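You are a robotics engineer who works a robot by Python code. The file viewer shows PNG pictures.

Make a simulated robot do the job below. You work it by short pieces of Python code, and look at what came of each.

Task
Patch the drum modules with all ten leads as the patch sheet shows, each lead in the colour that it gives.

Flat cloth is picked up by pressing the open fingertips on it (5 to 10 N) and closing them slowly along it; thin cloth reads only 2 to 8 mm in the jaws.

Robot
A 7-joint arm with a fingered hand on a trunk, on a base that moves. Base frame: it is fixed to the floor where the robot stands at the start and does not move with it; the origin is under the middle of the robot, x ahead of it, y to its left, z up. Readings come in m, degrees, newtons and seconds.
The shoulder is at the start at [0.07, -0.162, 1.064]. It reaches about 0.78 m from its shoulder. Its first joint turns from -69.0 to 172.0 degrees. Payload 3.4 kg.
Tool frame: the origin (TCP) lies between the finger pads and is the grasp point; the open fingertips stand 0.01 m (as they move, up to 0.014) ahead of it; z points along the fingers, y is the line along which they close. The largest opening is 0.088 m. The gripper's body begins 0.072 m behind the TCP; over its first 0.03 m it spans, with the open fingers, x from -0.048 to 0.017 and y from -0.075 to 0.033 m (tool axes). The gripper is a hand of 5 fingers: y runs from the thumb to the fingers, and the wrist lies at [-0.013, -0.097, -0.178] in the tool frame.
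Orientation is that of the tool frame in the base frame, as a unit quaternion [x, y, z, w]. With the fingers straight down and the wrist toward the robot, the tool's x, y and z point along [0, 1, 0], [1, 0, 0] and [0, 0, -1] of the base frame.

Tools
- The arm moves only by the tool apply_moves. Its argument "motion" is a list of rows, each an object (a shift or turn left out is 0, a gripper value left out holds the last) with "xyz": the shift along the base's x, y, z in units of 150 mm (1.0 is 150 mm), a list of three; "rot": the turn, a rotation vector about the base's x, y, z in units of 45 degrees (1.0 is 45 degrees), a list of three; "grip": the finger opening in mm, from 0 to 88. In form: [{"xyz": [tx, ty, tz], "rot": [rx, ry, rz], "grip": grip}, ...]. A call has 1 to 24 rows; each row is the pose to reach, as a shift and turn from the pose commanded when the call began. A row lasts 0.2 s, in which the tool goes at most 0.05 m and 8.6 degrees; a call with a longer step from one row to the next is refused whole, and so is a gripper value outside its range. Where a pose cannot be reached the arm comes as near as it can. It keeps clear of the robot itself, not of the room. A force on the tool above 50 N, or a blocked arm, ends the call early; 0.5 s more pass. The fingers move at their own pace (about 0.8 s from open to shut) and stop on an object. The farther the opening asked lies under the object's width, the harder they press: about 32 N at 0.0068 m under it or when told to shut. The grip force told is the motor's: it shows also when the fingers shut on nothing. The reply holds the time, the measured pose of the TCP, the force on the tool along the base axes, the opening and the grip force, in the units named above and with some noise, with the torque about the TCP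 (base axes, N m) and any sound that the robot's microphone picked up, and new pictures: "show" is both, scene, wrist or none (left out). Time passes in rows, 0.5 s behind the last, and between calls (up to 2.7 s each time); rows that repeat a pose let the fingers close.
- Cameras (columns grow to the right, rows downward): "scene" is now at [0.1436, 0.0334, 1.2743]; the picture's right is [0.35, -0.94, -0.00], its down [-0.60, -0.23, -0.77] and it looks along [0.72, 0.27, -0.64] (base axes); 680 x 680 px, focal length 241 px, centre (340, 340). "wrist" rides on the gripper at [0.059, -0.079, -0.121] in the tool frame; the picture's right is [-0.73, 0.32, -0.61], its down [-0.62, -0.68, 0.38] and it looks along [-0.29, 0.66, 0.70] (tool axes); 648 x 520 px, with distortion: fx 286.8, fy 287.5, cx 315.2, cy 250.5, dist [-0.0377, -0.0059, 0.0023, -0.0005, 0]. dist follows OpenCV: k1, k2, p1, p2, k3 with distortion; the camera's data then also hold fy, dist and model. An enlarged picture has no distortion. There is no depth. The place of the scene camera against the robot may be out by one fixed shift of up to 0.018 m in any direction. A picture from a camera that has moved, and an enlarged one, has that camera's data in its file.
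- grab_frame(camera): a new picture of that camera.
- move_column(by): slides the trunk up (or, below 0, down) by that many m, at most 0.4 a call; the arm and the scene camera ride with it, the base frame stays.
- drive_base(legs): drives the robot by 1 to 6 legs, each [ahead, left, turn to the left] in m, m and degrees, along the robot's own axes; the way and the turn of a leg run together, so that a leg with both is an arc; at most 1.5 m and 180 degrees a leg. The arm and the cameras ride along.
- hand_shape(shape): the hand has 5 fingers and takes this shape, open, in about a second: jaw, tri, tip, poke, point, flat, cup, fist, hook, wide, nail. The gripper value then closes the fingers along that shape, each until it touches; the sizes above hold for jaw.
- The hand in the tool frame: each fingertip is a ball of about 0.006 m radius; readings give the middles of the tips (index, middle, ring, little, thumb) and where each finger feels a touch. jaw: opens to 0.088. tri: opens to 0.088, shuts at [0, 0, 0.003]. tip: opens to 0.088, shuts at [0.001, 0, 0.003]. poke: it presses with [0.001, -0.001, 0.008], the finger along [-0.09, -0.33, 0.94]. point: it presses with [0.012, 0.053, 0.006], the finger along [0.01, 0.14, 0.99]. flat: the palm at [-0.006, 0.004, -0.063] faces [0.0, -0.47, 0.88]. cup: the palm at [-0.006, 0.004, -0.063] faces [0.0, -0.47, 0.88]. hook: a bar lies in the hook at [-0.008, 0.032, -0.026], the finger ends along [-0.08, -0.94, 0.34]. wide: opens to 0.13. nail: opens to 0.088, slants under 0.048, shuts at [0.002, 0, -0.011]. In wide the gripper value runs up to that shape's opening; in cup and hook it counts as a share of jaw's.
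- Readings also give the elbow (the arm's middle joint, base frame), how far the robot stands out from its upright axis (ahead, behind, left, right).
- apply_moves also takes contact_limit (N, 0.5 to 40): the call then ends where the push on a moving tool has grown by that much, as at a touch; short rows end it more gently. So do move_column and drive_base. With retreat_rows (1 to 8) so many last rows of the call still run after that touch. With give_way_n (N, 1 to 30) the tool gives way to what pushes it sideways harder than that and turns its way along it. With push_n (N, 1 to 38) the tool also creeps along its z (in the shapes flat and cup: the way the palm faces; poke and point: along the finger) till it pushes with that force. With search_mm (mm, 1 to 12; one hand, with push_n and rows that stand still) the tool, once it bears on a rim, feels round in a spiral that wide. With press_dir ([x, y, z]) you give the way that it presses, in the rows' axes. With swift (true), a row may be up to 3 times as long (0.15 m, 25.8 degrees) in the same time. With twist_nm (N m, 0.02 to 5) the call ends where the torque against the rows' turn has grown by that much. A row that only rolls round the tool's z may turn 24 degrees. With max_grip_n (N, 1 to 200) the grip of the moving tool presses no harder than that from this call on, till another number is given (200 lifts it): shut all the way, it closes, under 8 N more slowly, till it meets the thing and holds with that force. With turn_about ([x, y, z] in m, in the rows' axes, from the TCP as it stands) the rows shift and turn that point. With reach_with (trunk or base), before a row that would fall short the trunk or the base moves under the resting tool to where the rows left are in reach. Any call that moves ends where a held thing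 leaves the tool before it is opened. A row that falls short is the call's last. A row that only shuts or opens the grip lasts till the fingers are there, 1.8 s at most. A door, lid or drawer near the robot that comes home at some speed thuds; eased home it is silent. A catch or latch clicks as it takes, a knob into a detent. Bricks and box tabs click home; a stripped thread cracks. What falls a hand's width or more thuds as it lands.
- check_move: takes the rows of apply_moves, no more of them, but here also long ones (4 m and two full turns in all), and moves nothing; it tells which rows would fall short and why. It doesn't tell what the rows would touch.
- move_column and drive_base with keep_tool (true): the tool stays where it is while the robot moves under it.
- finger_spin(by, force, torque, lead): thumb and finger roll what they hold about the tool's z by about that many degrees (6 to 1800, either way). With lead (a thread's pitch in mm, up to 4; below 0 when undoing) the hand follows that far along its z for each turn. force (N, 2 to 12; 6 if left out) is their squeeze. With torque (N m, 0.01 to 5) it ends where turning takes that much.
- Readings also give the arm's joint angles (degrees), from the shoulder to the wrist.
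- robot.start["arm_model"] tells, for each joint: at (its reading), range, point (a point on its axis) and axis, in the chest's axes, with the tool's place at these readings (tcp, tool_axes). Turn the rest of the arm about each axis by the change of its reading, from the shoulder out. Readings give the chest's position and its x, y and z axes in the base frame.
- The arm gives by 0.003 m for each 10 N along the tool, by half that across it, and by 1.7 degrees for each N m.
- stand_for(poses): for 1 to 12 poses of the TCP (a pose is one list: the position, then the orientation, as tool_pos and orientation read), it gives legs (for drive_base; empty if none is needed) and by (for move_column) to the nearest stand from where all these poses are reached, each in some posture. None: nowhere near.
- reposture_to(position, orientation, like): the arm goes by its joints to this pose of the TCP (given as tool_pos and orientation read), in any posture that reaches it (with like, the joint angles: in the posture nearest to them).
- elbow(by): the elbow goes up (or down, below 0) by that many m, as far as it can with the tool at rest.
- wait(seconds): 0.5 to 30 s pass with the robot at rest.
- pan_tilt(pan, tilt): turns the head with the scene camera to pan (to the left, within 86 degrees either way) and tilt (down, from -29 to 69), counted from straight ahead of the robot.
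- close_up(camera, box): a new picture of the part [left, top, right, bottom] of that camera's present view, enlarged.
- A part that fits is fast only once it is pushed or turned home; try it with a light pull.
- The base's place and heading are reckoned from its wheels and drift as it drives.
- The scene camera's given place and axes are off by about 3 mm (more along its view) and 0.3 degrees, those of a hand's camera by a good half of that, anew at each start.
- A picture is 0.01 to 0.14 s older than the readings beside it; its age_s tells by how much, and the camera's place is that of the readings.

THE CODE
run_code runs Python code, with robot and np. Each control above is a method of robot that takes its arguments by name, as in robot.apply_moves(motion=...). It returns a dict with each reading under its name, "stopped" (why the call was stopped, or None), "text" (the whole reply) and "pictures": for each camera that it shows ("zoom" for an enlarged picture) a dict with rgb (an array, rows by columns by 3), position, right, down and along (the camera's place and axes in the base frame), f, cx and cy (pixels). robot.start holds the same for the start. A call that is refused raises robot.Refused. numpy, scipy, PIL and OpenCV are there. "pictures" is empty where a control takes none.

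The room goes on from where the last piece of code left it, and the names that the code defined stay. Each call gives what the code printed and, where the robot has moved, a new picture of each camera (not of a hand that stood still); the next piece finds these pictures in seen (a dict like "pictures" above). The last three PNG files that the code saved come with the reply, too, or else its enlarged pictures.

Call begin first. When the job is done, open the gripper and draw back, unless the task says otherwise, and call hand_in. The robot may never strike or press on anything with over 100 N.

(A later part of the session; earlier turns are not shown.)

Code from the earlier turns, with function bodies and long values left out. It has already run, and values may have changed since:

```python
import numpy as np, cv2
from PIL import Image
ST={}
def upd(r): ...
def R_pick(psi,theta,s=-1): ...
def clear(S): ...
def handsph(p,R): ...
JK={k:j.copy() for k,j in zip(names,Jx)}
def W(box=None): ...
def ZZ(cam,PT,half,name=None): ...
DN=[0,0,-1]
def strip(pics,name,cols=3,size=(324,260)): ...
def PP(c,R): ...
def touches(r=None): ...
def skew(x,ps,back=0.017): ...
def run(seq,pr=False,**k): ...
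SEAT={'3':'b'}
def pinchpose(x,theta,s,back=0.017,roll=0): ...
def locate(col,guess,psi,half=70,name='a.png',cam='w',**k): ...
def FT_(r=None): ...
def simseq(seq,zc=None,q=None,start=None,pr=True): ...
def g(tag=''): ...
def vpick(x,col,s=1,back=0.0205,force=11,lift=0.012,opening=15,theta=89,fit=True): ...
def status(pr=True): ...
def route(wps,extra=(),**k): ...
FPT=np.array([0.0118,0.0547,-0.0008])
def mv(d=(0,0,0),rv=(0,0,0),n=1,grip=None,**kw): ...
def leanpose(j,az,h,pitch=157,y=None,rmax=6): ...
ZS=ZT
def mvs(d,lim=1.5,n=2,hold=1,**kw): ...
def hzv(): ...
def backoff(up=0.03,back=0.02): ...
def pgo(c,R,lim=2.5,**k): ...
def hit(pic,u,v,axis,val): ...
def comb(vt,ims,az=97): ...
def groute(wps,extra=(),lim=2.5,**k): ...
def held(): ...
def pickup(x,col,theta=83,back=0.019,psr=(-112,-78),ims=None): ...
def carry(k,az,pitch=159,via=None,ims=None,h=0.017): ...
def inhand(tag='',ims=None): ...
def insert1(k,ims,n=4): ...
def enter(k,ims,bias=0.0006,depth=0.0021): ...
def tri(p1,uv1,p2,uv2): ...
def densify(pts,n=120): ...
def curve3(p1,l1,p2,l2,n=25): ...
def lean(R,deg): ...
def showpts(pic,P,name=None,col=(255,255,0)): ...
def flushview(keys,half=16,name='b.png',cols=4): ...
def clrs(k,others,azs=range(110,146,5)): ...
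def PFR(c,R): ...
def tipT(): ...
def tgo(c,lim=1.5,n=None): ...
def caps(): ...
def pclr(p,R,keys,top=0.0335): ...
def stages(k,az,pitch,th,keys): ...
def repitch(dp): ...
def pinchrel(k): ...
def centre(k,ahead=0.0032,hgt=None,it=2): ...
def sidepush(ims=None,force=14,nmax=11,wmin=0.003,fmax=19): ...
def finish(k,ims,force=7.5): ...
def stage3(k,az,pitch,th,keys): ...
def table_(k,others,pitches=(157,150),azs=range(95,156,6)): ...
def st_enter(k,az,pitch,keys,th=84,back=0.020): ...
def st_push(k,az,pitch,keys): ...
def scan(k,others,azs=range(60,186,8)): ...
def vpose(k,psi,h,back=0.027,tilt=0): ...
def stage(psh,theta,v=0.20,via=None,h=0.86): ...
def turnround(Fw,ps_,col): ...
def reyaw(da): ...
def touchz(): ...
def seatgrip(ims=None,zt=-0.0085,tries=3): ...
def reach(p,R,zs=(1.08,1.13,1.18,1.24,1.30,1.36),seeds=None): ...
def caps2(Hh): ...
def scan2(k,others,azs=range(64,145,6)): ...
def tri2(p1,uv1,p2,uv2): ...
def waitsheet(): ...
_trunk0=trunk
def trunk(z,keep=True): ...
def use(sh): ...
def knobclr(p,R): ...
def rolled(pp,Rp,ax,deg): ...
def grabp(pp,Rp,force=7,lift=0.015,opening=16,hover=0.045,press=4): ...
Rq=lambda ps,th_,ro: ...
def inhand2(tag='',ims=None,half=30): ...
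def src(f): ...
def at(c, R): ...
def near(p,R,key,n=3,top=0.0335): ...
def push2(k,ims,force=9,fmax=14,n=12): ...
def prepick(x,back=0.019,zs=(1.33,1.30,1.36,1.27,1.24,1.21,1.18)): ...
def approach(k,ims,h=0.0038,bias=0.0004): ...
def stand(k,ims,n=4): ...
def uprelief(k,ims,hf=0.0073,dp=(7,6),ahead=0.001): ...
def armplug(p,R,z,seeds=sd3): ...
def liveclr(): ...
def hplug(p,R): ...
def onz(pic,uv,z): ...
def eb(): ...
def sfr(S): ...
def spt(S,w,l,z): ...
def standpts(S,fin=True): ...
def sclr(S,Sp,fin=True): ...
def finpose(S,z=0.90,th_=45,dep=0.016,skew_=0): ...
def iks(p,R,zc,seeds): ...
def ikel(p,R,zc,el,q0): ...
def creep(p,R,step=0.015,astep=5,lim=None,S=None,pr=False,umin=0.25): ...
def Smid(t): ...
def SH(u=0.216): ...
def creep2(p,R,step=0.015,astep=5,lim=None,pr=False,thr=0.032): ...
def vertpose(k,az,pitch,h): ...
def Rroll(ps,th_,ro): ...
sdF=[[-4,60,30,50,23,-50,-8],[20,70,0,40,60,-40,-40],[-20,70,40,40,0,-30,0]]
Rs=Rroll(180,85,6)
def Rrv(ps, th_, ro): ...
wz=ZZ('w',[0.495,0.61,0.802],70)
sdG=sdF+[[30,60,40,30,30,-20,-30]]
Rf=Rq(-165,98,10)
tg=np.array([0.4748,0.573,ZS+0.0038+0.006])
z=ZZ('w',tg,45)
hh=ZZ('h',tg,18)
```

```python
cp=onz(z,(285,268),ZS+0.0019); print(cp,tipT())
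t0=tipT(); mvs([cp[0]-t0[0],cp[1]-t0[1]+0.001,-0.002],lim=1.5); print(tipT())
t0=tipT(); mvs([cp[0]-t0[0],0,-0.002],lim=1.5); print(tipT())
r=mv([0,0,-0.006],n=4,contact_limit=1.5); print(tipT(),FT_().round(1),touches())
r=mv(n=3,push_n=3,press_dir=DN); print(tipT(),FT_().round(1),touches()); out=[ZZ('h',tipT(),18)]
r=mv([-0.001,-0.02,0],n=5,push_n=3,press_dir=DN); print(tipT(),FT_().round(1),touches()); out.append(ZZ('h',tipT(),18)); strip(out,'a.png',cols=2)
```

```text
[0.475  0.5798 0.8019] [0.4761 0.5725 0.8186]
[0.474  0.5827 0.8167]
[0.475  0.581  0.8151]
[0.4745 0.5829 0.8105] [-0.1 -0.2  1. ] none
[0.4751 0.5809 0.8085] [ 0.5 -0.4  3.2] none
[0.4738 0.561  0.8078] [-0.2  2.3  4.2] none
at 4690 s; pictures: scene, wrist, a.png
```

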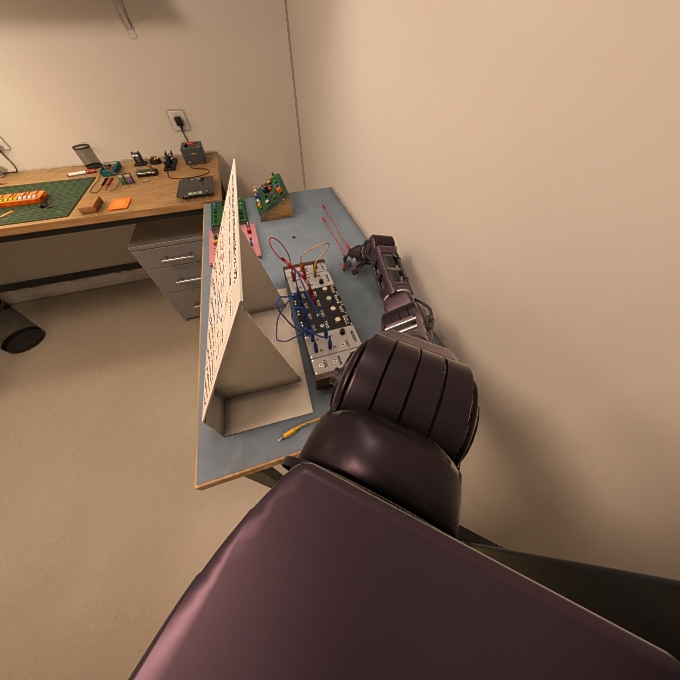

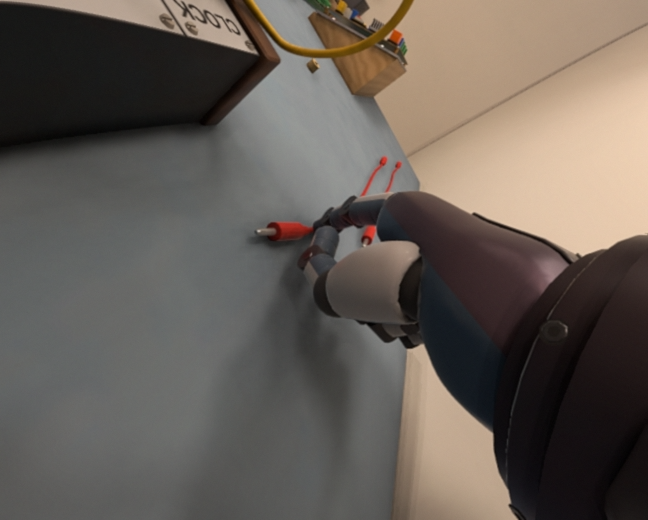

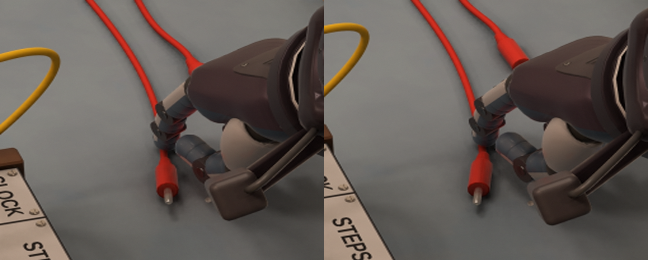

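```python
out=[]
for i in range(3):
    r=mv([0.0,-0.035,0],n=7,push_n=3,press_dir=DN); print(tipT(),FT_().round(1)); eb(); out.append(W([220,170,380,298]))
strip(out,'a.png')
```

```text
[0.4746 0.5265 0.8085] [-0.4  1.2  3.7]
elbow [0.47  0.09  0.925] [ -8.  44.  54.  72.  39. -55. -25.] 1.132 None []
[0.4737 0.4919 0.8074] [-0.6  2.2  3.3]
elbow [0.478 0.055 0.908] [-14.  38.  58.  82.  38. -59. -22.] 1.132 None []
[0.4743 0.4558 0.8072] [-1.   1.1  3.7]
elbow [0.483 0.023 0.895] [-18.  33.  62.  92.  38. -61. -21.] 1.132 None []
at 4696 s; pictures: scene, wrist, a.png
```

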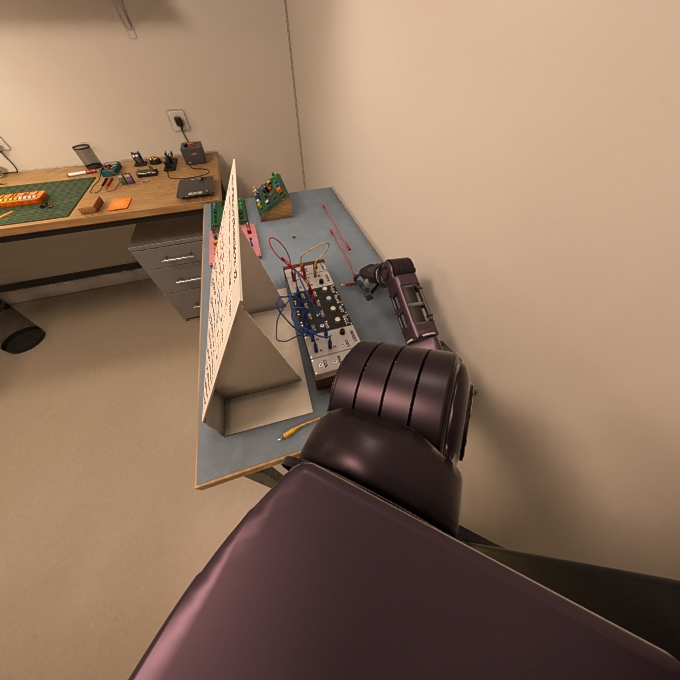

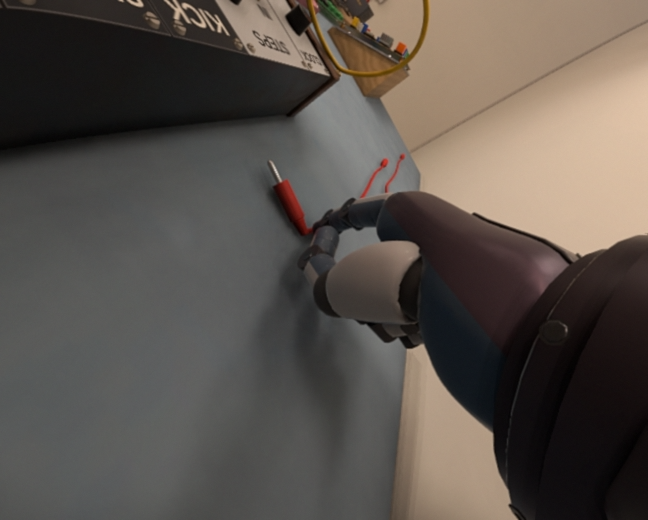

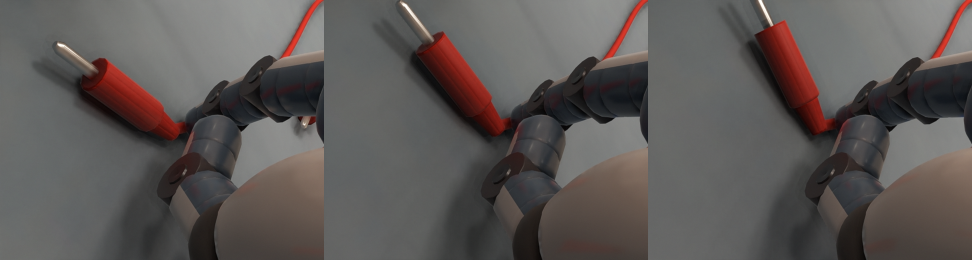

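```python
r=mv([0,0,0.012],n=3); r=mv([0.0,0,0.03],n=3); eb()
run([('z',1.24)]); route([PFR([0.475,0.47,0.87],Rq(-175,90,3))],step=0.02,contact_limit=3)
upd(robot.hand_shape(shape='nail')); use('nail'); mv(grip=16,n=4,max_grip_n=5); eb()
X,q=locate('r',(0.437,0.447),180,half=70)
```

```text
elbow [0.491 0.029 0.906] [-19.  36.  64.  96.  39. -68. -17.] 1.132 None []
TCP [0.498 0.405 0.839] zc 1.24 J [-16.  30.  58.  82.  39. -50. -26.] arm {} hand {}
plan2 ['.'] margin 0.067 t 0.2
TCP [0.491 0.418 0.865] zc 1.24 J [-11.  36.  59.  79.  37. -64. -14.] arm {} hand {}
elbow [0.466 0.056 1.006] [-11.  36.  59.  79.  37. -64. -14.] 1.238 None []
plug [  0.4372   0.4345 180.9507] fit 0.95 212
at 4706 s; pictures: scene, wrist, a.png
```

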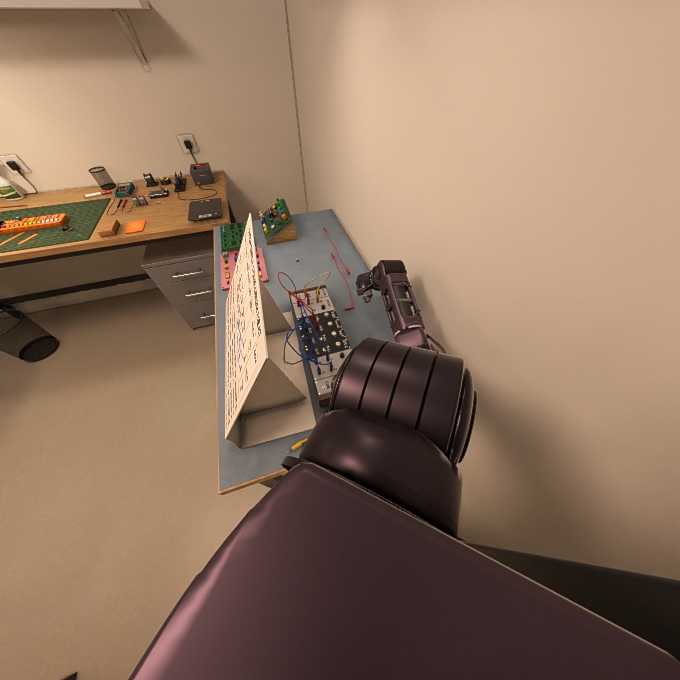

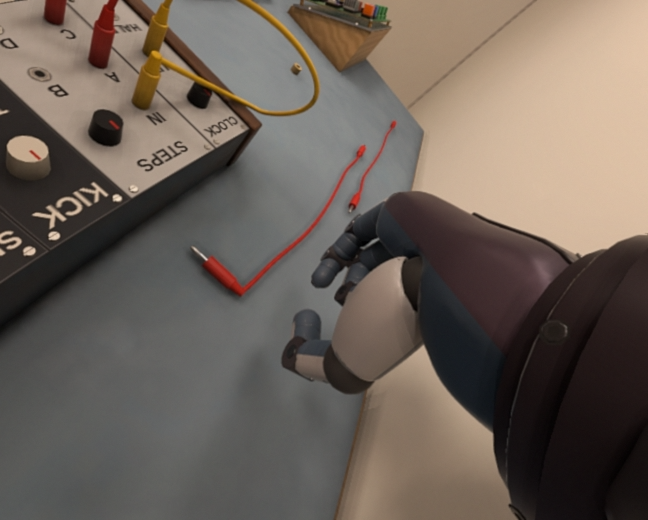

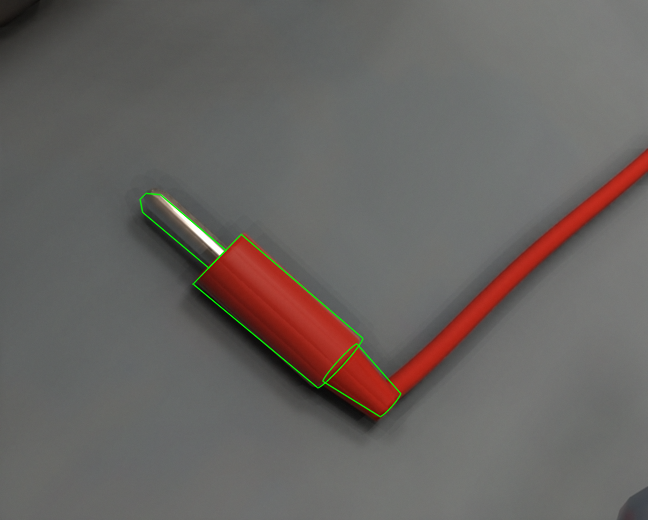

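```python
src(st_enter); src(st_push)
scan2('D',[],azs=range(70,141,6)); scan2('B',[],azs=range(100,141,6)); scan2('B',['D'],azs=range(70,141,6)); scan2('HT',[],azs=range(100,145,6)); scan2('BT',['HT'],azs=range(70,145,6)); scan2('BT',[],azs=range(70,145,6)); scan2('HT',['BT'],azs=range(70,145,6))
```

```text
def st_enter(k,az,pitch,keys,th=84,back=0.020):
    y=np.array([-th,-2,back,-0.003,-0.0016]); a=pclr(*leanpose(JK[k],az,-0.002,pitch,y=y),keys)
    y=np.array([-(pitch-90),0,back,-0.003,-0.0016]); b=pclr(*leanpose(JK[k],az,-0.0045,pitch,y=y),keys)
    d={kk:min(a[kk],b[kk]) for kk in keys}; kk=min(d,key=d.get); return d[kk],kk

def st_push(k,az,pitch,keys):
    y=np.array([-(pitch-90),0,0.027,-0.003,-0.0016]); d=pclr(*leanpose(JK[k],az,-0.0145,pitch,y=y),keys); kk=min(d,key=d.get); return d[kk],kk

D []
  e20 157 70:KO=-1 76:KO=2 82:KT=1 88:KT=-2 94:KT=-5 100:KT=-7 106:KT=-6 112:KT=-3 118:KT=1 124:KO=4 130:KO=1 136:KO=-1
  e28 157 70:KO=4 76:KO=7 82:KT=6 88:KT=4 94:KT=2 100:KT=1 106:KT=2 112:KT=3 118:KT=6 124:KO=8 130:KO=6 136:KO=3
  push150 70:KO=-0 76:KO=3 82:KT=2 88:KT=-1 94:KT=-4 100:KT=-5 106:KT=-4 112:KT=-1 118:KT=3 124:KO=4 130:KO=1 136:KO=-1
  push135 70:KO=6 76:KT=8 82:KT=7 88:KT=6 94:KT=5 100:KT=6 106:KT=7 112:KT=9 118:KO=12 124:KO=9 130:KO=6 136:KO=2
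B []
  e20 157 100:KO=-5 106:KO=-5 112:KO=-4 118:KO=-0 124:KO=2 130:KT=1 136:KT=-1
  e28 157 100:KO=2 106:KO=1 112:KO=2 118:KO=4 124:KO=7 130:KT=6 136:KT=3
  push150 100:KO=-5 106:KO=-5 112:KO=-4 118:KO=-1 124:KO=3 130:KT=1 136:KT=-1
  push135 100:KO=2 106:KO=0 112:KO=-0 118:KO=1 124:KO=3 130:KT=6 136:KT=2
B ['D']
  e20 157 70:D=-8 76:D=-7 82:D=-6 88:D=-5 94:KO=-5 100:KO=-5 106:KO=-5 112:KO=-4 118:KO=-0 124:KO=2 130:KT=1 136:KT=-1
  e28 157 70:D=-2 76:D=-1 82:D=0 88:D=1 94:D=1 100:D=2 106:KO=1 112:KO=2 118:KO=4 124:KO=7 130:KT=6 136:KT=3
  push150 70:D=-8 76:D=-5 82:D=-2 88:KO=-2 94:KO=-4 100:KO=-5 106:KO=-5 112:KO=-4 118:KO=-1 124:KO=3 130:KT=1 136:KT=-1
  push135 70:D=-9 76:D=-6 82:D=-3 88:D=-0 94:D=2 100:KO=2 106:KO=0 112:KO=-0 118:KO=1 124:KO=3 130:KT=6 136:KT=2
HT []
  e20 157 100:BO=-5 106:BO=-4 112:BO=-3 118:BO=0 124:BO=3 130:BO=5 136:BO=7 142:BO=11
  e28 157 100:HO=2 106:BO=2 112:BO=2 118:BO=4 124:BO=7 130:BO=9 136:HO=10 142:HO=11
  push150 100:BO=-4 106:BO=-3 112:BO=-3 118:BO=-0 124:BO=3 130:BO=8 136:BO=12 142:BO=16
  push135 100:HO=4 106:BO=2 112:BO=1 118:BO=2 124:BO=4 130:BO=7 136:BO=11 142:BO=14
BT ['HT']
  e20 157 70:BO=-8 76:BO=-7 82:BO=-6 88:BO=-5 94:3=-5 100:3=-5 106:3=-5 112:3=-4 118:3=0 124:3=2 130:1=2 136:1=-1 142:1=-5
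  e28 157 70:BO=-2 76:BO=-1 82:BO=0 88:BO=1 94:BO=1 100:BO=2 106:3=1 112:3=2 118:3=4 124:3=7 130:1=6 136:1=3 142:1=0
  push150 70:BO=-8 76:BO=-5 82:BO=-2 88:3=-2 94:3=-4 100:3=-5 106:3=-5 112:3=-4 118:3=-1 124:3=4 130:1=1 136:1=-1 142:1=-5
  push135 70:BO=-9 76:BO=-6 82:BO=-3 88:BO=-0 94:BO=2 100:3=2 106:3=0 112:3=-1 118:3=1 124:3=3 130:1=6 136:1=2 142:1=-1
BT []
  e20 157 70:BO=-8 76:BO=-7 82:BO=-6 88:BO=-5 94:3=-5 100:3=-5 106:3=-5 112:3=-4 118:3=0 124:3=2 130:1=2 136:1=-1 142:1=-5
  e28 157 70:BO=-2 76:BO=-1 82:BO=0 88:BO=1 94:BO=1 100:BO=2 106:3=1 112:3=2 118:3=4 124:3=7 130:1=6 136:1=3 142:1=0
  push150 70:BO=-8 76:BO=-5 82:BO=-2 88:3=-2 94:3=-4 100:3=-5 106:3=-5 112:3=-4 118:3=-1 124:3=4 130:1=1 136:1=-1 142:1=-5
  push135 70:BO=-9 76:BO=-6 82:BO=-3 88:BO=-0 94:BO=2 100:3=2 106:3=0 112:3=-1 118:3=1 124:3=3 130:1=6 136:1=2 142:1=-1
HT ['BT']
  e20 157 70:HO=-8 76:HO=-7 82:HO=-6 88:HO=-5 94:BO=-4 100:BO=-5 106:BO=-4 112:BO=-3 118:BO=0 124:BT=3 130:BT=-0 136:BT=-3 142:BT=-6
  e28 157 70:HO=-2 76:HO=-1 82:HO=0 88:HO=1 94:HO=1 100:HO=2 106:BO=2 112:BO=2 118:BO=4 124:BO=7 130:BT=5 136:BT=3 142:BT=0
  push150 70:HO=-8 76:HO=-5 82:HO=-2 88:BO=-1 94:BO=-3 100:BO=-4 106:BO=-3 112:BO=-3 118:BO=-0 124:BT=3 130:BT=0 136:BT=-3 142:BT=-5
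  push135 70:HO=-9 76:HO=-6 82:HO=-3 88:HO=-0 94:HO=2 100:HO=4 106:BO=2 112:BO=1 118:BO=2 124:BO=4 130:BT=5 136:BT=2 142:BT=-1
at 4706 s; pictures: none, as the robot has not moved
```

```python
xs=skew(X,182,0.0205); pp,Rp=pinchpose(xs,83,1,back=0.0205)
route([(pp+[0.01,-0.005,0.06],Rp),(pp+[0,0,0.028],Rp)],extra=[(pp-[0,0,0.004],Rp)],step=0.015,contact_limit=2); eb()
X2,q=locate('r',X[:2],X[2],name='b.png')
xs=skew(X2,182,0.0205)
vpick(xs,'r',back=0.0205,force=6,theta=83); eb(); status()
```

```text
plan2 ['.', '.'] margin 0.073 t 2.8
TCP [0.458 0.436 0.824] zc 1.24 J [ -2.  37.  54.  65.  37. -60. -13.] arm {} hand {}
elbow [0.44  0.084 1.006] [ -2.  37.  54.  65.  37. -60. -13.] 1.238 None []
plug [  0.4354   0.4359 178.4785] fit 0.42 184
TCP [0.455 0.436 0.82 ] zc 1.24 J [ -2.  36.  53.  65.  36. -59. -12.] arm {} hand {}
down: err mm [-0.5 -0.2  0.6] F [0.2, 0.2, 3.8]
lift w 4.6 N 5.8 Fz -0.3 tips [ 3.1  7.1 -9.9] [  2.3 -10.  -12.1] t [ 3.1  3.4 -9.7] [  1.8  -5.7 -10.4]
in hand [-84.8  -4.7  17.6  -2.9  -0.7] off [-0.3  0.2  3. ] 164
elbow [0.438 0.08  1.004] [ -2.  36.  53.  62.  38. -56. -15.] 1.239 None []
TCP [0.456 0.434 0.806] zc 1.24 J [ -2.  36.  53.  62.  38. -56. -15.] arm {} hand {'table': 0.011}
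at 4719 s; pictures: scene, wrist, b.png, pick.png
```

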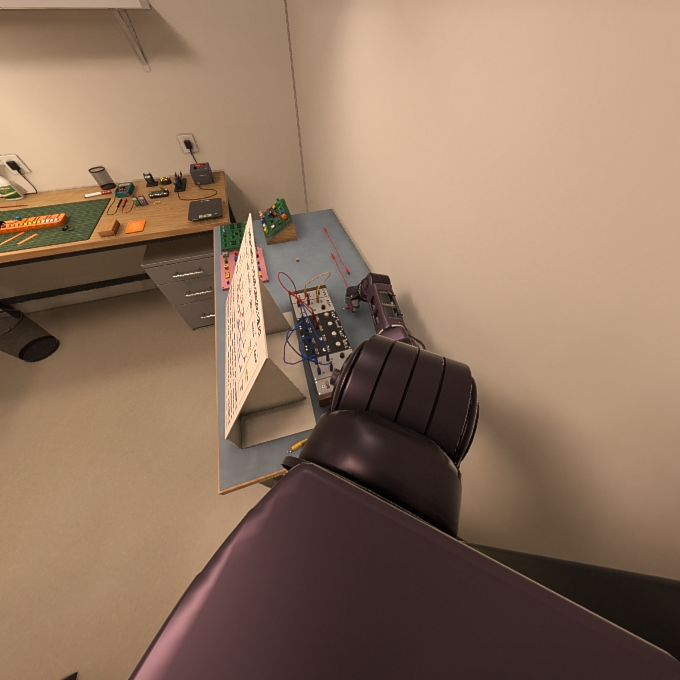

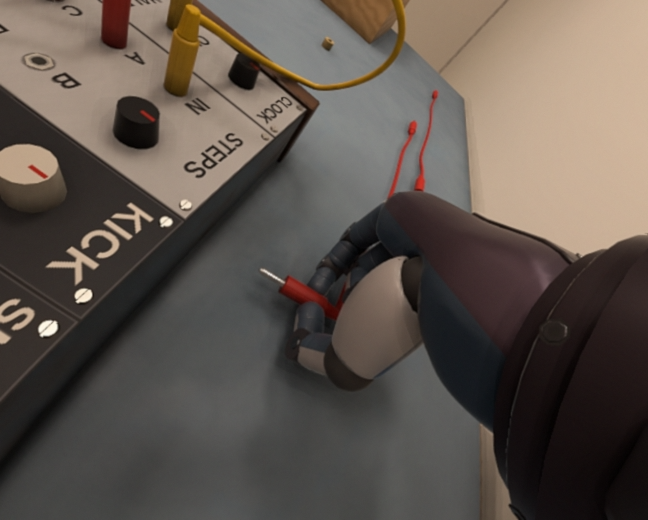

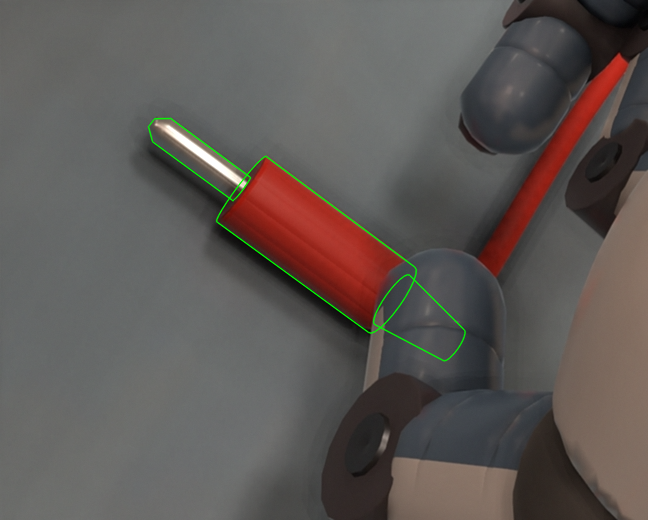

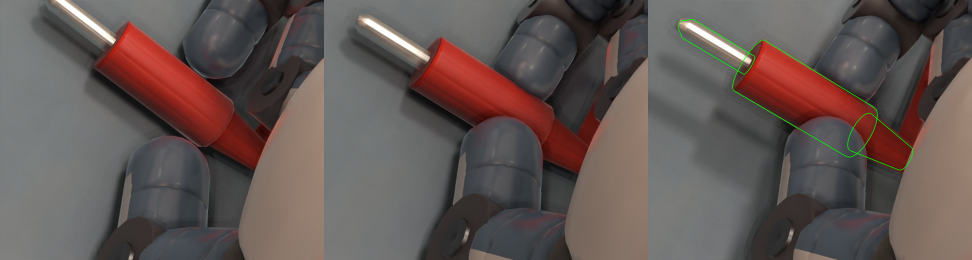

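```python
keys=list(SEAT)
for bk in (0.0176,0.021,0.023):
    print(bk,[(az,round(st_enter('D',az,157,keys,back=bk)[0]*1000,1),st_enter('D',az,157,keys,back=bk)[1]) for az in (120,122,124,126)],[(az,round(st_enter('D',az,150,keys,back=bk)[0]*1000,1)) for az in (120,122,124)])
for az in (122,124):
    print(reach(*leanpose(JK['D'],az,0.002,157),zs=(1.08,1.13,1.18,1.24)), armplug(*leanpose(JK['D'],az,-0.004,157),1.10), knobclr(*leanpose(JK['D'],az,-0.004,157)), clear(handsph(*leanpose(JK['D'],az,-0.004,157))))
```

```text
0.0176 [(120, np.float64(0.9), 'KT'), (122, np.float64(2.4), 'KT'), (124, np.float64(3.3), 'KO'), (126, np.float64(2.3), 'KO')] [(120, np.float64(4.5)), (122, np.float64(5.4)), (124, np.float64(4.5))]
0.021 [(120, np.float64(2.9), 'KT'), (122, np.float64(4.3), 'KT'), (124, np.float64(4.4), 'KO'), (126, np.float64(3.5), 'KO')] [(120, np.float64(6.7)), (122, np.float64(7.2)), (124, np.float64(6.2))]
0.023 [(120, np.float64(4.1), 'KT'), (122, np.float64(5.5), 'KT'), (124, np.float64(5.4), 'KO'), (126, np.float64(4.5), 'KO')] [(120, np.float64(8.1)), (122, np.float64(8.3)), (124, np.float64(7.4))]
[(1.08, 0.045, 81, -60), (1.13, 0.061, 75, -61), (1.18, 0.071, 66, -64), (1.24, 0.08, 51, -68)] (np.float64(0.109), 0.018, 78) 0.011948710200422145 {'wall': 0.127, 'table': 0.037, 'case': 0.005, 'sheet': 0.032, 'lamp': 0.702}
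[(1.08, 0.047, 78, -62), (1.13, 0.063, 72, -64), (1.18, 0.073, 64, -66), (1.24, 0.081, 48, -70)] (np.float64(0.106), 0.055, 76) 0.01207383447963395 {'wall': 0.125, 'table': 0.037, 'case': 0.006, 'sheet': 0.033, 'lamp': 0.702}
at 4719 s; pictures: none, as the robot has not moved
```

```python
seq=[PP([0.46,0.42,0.90],Rroll(182,85,3)),('z',1.36),PP([0.455,0.41,1.0],Rroll(182,85,15)),('z',1.45),PP([0.44,0.40,1.08],Rroll(182,85,28)),PP([0.43,0.40,1.155],Rroll(182,85,40))]
print(simseq(seq))
```

```text
[0.461 0.421 0.889] [ -8.  36.  58.  83.  36. -69.  -5.] err 0.0000 arm {} hand {}
z 1.36 [ -3.  33.  53.  59.  39. -47. -19.] err 0.0000 {}
[0.456 0.413 0.989] [-11.  26.  60.  88.  37. -54. -11.] err 0.0000 arm {} hand {}
z 1.45 [ -9.  25.  55.  69.  45. -37. -24.] err 0.0000 {}
[0.441 0.406 1.07 ] [-13.  18.  60.  90.  43. -36. -20.] err 0.0000 arm {} hand {}
[0.431 0.408 1.147] [-13.  16.  62. 102.  44. -34. -19.] err 0.0000 arm {} hand {}
True
at 4719 s; pictures: none, as the robot has not moved
```

```python
r=mv(grip=0,n=3,max_grip_n=7); out=[]
run(seq[:3],step=0.02,astep=5,contact_limit=2); held(); g(''); eb()
run(seq[3:5],step=0.02,astep=5,contact_limit=2); held(); g(''); eb()
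Image.fromarray(ZZ('h',[0.46,0.48,0.9],60)['rgb']).save('a.png')
```

```text
TCP [0.457 0.415 0.991] zc 1.36 J [-11.  26.  60.  88.  37. -54. -11.] arm {} hand {}
 w 4.4 N 7.2 Fz -0.1 tips [  3.1   5.9 -11.4] [  2.7 -11.2 -11.1] t [ 2.8  3.1 -9.9] [  2.9  -6.6 -11.4]
elbow [0.442 0.021 1.098] [-11.  26.  60.  88.  37. -54. -11.] 1.36 None []
TCP [0.442 0.406 1.07 ] zc 1.45 J [-13.  18.  60.  91.  44. -37. -21.] arm {} hand {}
 w 4.4 N 6.6 Fz -0.2 tips [ 2.7  6.4 -9.6] [  1.8  -9.1 -12. ] t [  1.9   3.6 -10.5] [  2.5  -6.  -10.8]
elbow [ 0.427 -0.021  1.168] [-13.  18.  60.  91.  44. -37. -21.] 1.448 None []
at 4740 s; pictures: scene, wrist, a.png
```

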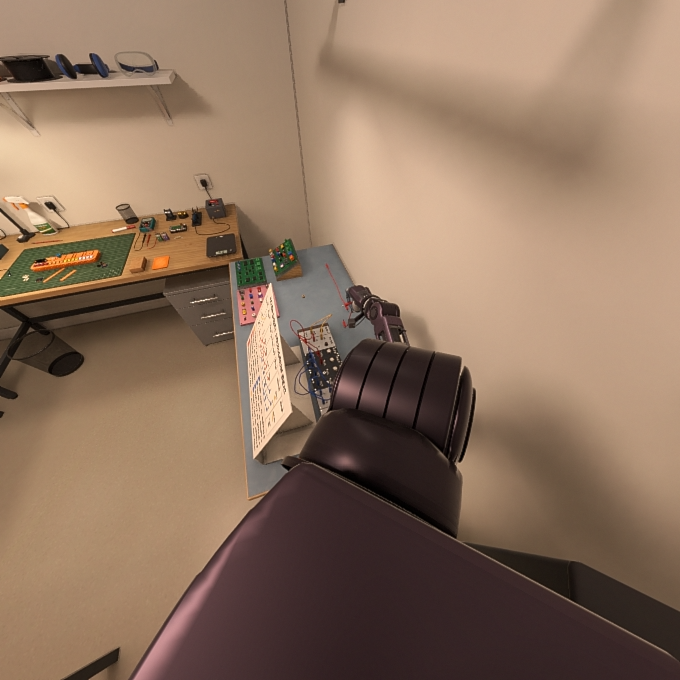

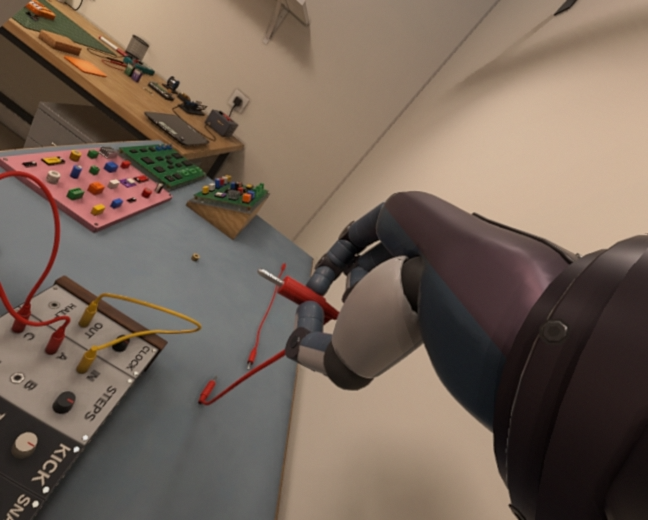

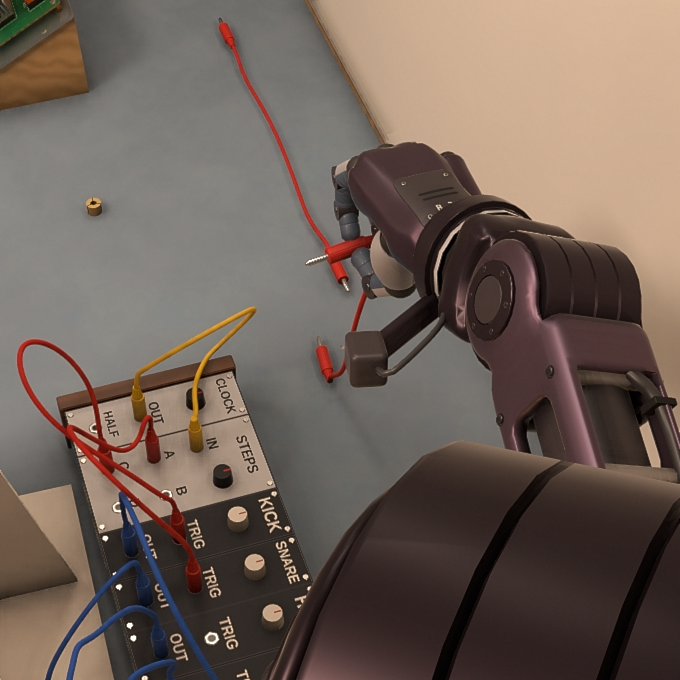

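```python
sq=[PP([0.43,0.40,1.15],Rroll(182,85,40)),PP([0.425,0.375,1.15],Rroll(182,85,40))]
run(sq,step=0.012,astep=4,contact_limit=2); held(); g(''); eb(); upd(robot.wait(seconds=2))
i2=W([100,380,290,519]); h2=ZZ('h',[0.45,0.40,0.85],35); Image.fromarray(i2['rgb']).save('a.png'); Image.fromarray(h2['rgb']).save('b.png')
```

```text
TCP [0.426 0.381 1.143] zc 1.45 J [-15.  11.  63. 107.  45. -34. -20.] arm {} hand {}
 w 4.0 N 6.9 Fz -0.5 tips [  4.2   6.9 -10.3] [  3.1  -9.9 -10.6] t [ 3.3  2.6 -8.8] [ 2.4 -6.7 -9.8]
elbow [ 0.413 -0.057  1.158] [-15.  11.  63. 107.  45. -34. -20.] 1.451 None []
at 4748 s; pictures: scene, wrist, a.png, b.png
```

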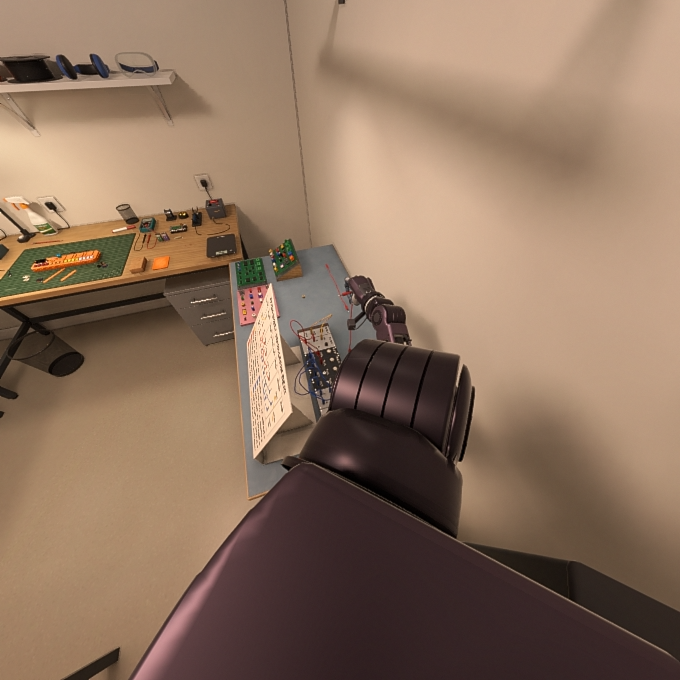

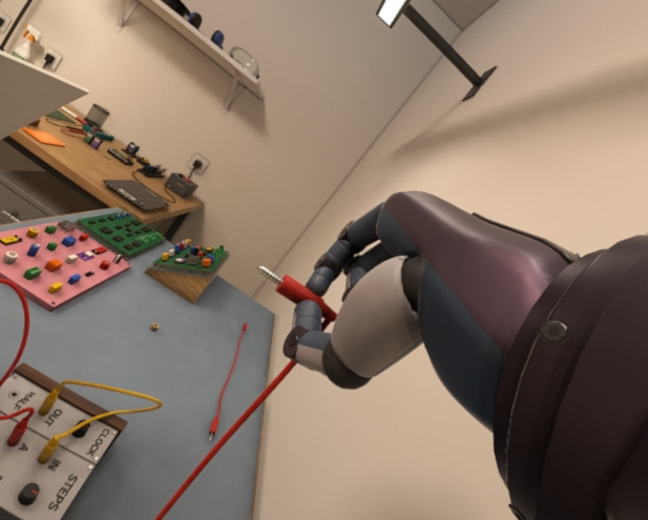

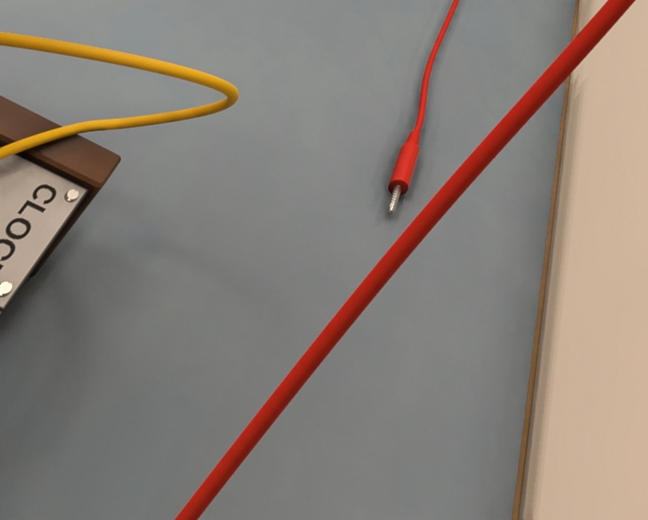

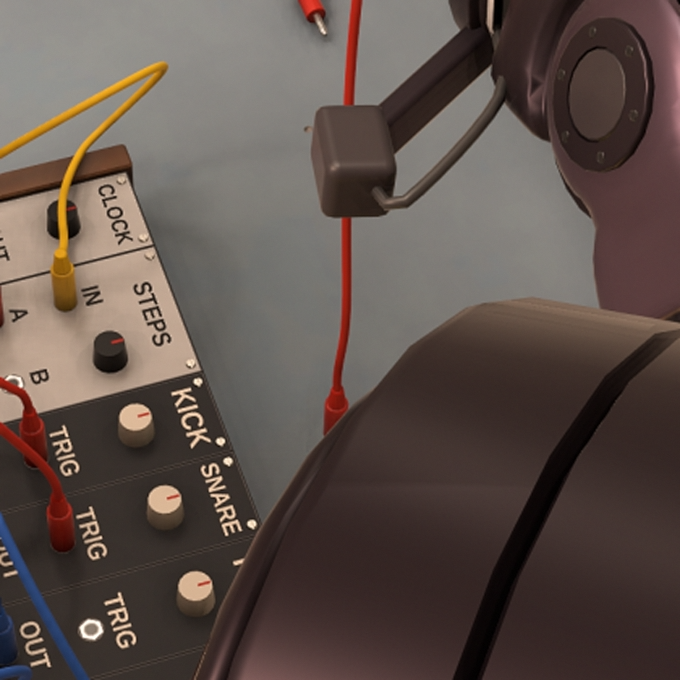

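```python
out=[]
for c,ro in (([0.428,0.378,1.133],40),([0.455,0.42,1.115],36),([0.48,0.46,1.08],30)):
    run([PP(c,Rroll(182,85,ro))],step=0.012,astep=4,contact_limit=2); out.append(ZZ('h',[0.45,0.40,0.85],35))
held(); eb(); strip(out,'a.png')
```

```text
TCP [0.429 0.385 1.124] zc 1.45 J [-16.  11.  62. 103.  48. -30. -23.] arm {} hand {}
TCP [0.457 0.427 1.107] zc 1.45 J [-15.  21.  60.  89.  52. -29. -24.] arm {} hand {}
TCP [0.483 0.467 1.07 ] zc 1.45 J [-12.  32.  54.  69.  62. -26. -32.] arm {} hand {}
elbow [0.46  0.039 1.204] [-12.  32.  54.  69.  62. -26. -32.] 1.449 None []
at 4756 s; pictures: scene, wrist, a.png
```

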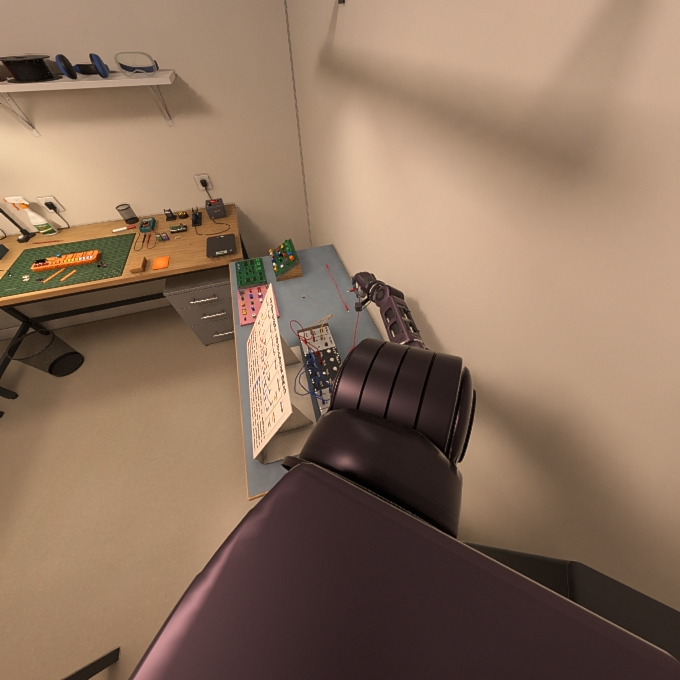

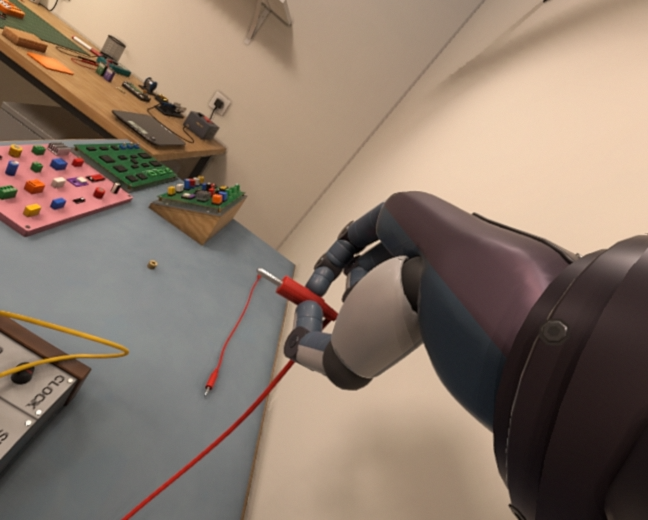

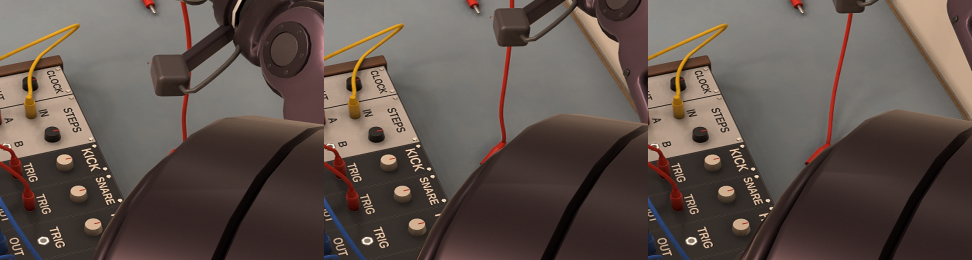

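```python
sq=[('z',1.36),PP([0.485,0.475,1.0],Rroll(185,85,16)),('z',1.29),PP([0.46,0.45,0.965],Rroll(205,92,6))]
print(simseq(sq)); run(sq,step=0.015,astep=4,contact_limit=2); held(); eb()
Image.fromarray(ZZ('h',[0.44,0.43,0.87],50)['rgb']).save('a.png')
```

```text
z 1.36 [-13.  34.  61.  85.  47. -41. -14.] err 0.0000 {}
[0.486 0.479 0.989] [ 10.  34.  71.  62.  36. -56. -40.] err 0.0000 arm {'wall': 0.056} hand {}
z 1.29 [ 10.  37.  71.  74.  33. -68. -31.] err 0.0000 {'wall': 0.056}
[0.461 0.452 0.954] [  6.  39.  64.  70.  39. -75. -43.] err 0.0000 arm {'wall': 0.057} hand {}
True
TCP [0.462 0.452 0.954] zc 1.29 J [ -4.  43.  57.  71.  49. -68. -35.] arm {} hand {}
elbow [0.46  0.098 1.082] [ -4.  43.  57.  71.  49. -68. -35.] 1.289 None []
at 4769 s; pictures: scene, wrist, a.png
```

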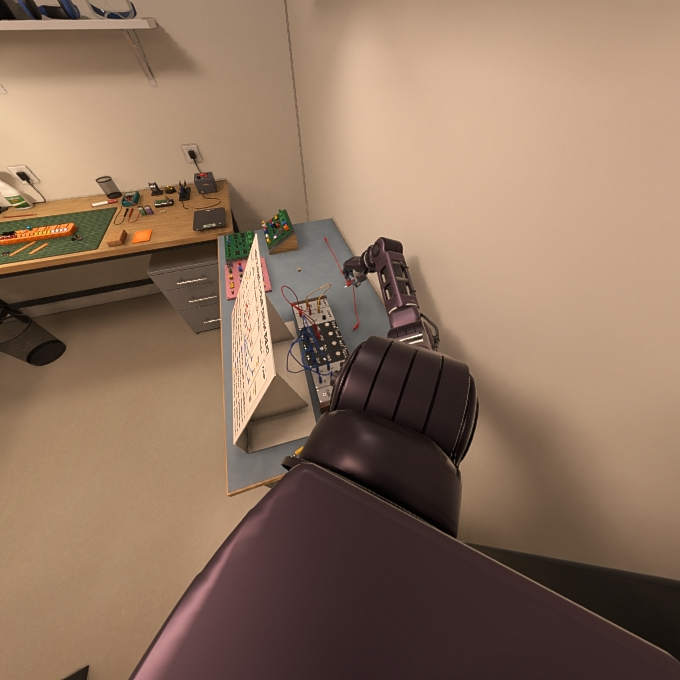

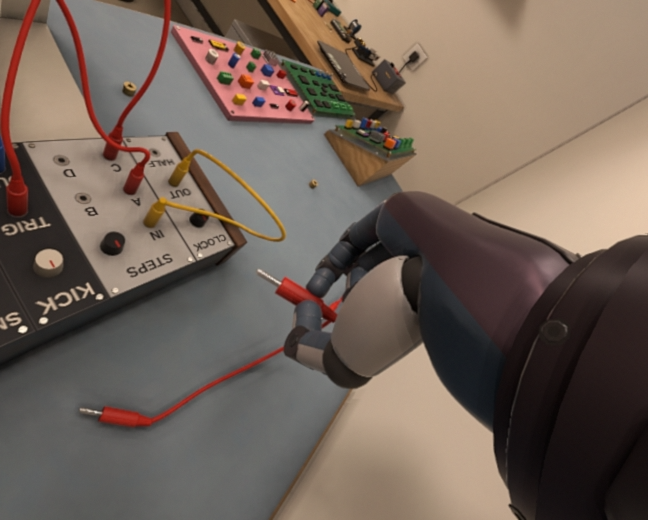

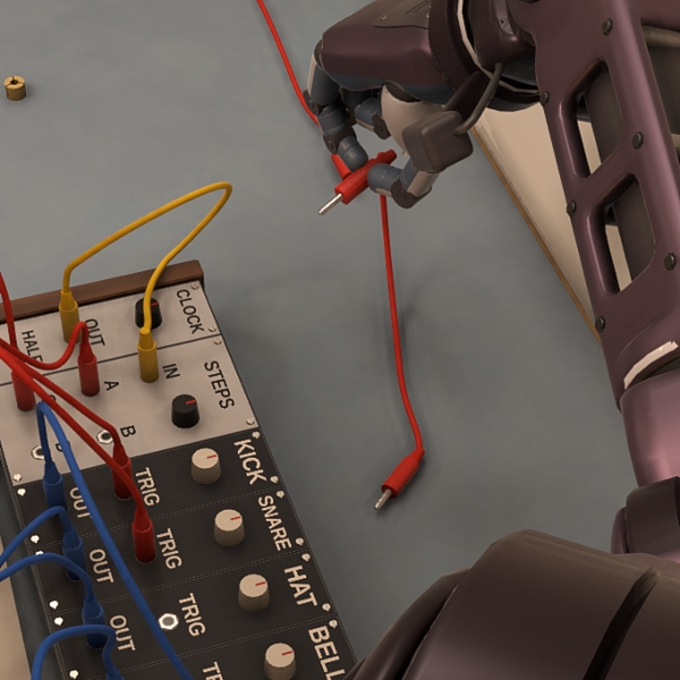

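```python
ims=[]
wps=[PP([0.435,0.41,0.945],R_pick(-115,108,1)),PP([0.41,0.385,0.93],R_pick(-85,130,1)),PP([0.385,0.39,0.92],R_pick(-66,146,1))]
route(wps,extra=[leanpose(JK['D'],123,0.02,156)],step=0.015,astep=5,contact_limit=2); held(); eb(); inhand('',ims)
ims.append(ZZ('h',[0.36,0.43,0.89],50)); strip(ims,'a.png',cols=2)
```

```text
plan2 ['.', '.', ('z', 1.22), '.'] margin 0.053 t 6.5
TCP [0.382 0.398 0.915] zc 1.22 J [ -18.   39.   57.   78.   96.  -77. -139.] arm {'wall': 0.047} hand {}
elbow [0.492 0.048 1.   ] [ -18.   39.   57.   78.   96.  -77. -139.] 1.219 None []
 hand [-70.9  -2.1  18.8  -4.7  -2.2] q 223 grip 0.0029 7.4
at 4792 s; pictures: scene, wrist, a.png
```

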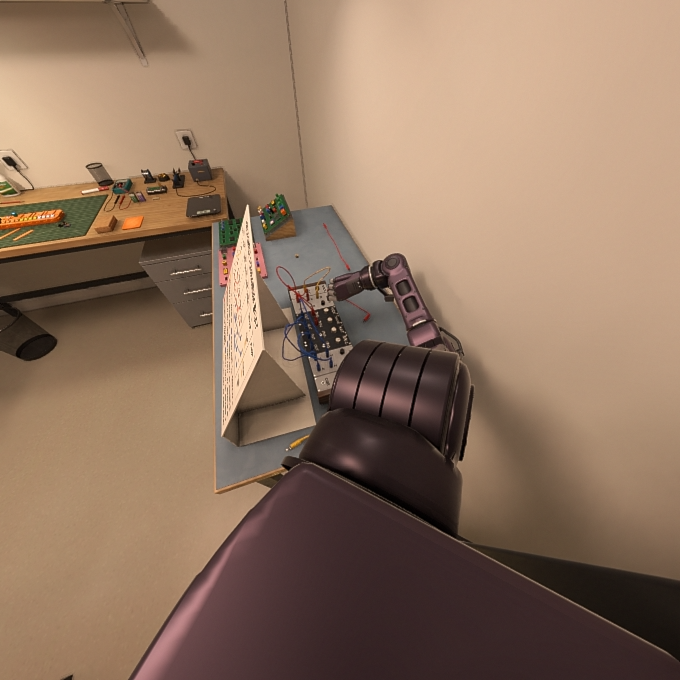

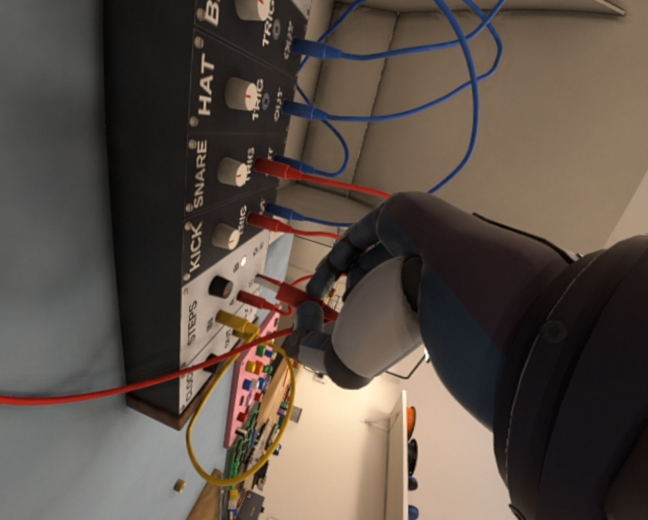

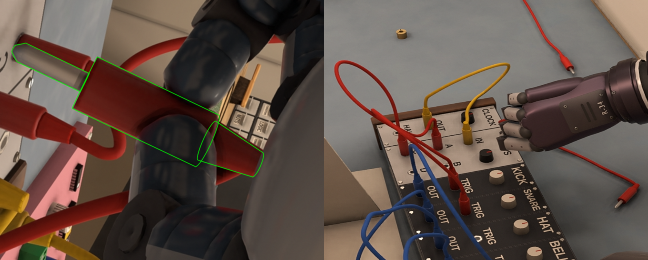

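```python
g(''); ims=[]; inhand2('',ims)
Image.fromarray(W([200,220,380,400])['rgb']).save('a.png'); Image.fromarray(ZZ('h',[0.34,0.43,0.89],35)['rgb']).save('b.png'); Image.fromarray(ims[0]).save('c.png')
```

```text
w 2.9 N 7.4 Fz 0.7 tips [  2.7   5.4 -10.5] [  2.3  -9.9 -10.9] t [-0.2  2.7 -5.6] [ 0.8 -5.6 -7. ]
 hand [-70.7  -2.   18.8  -4.6  -2.2] q 225 grip 0.0029 7.4
   refined [-70.6  -2.   18.8  -5.   -2. ] 402
at 4792 s; pictures: a.png, b.png, c.png
```

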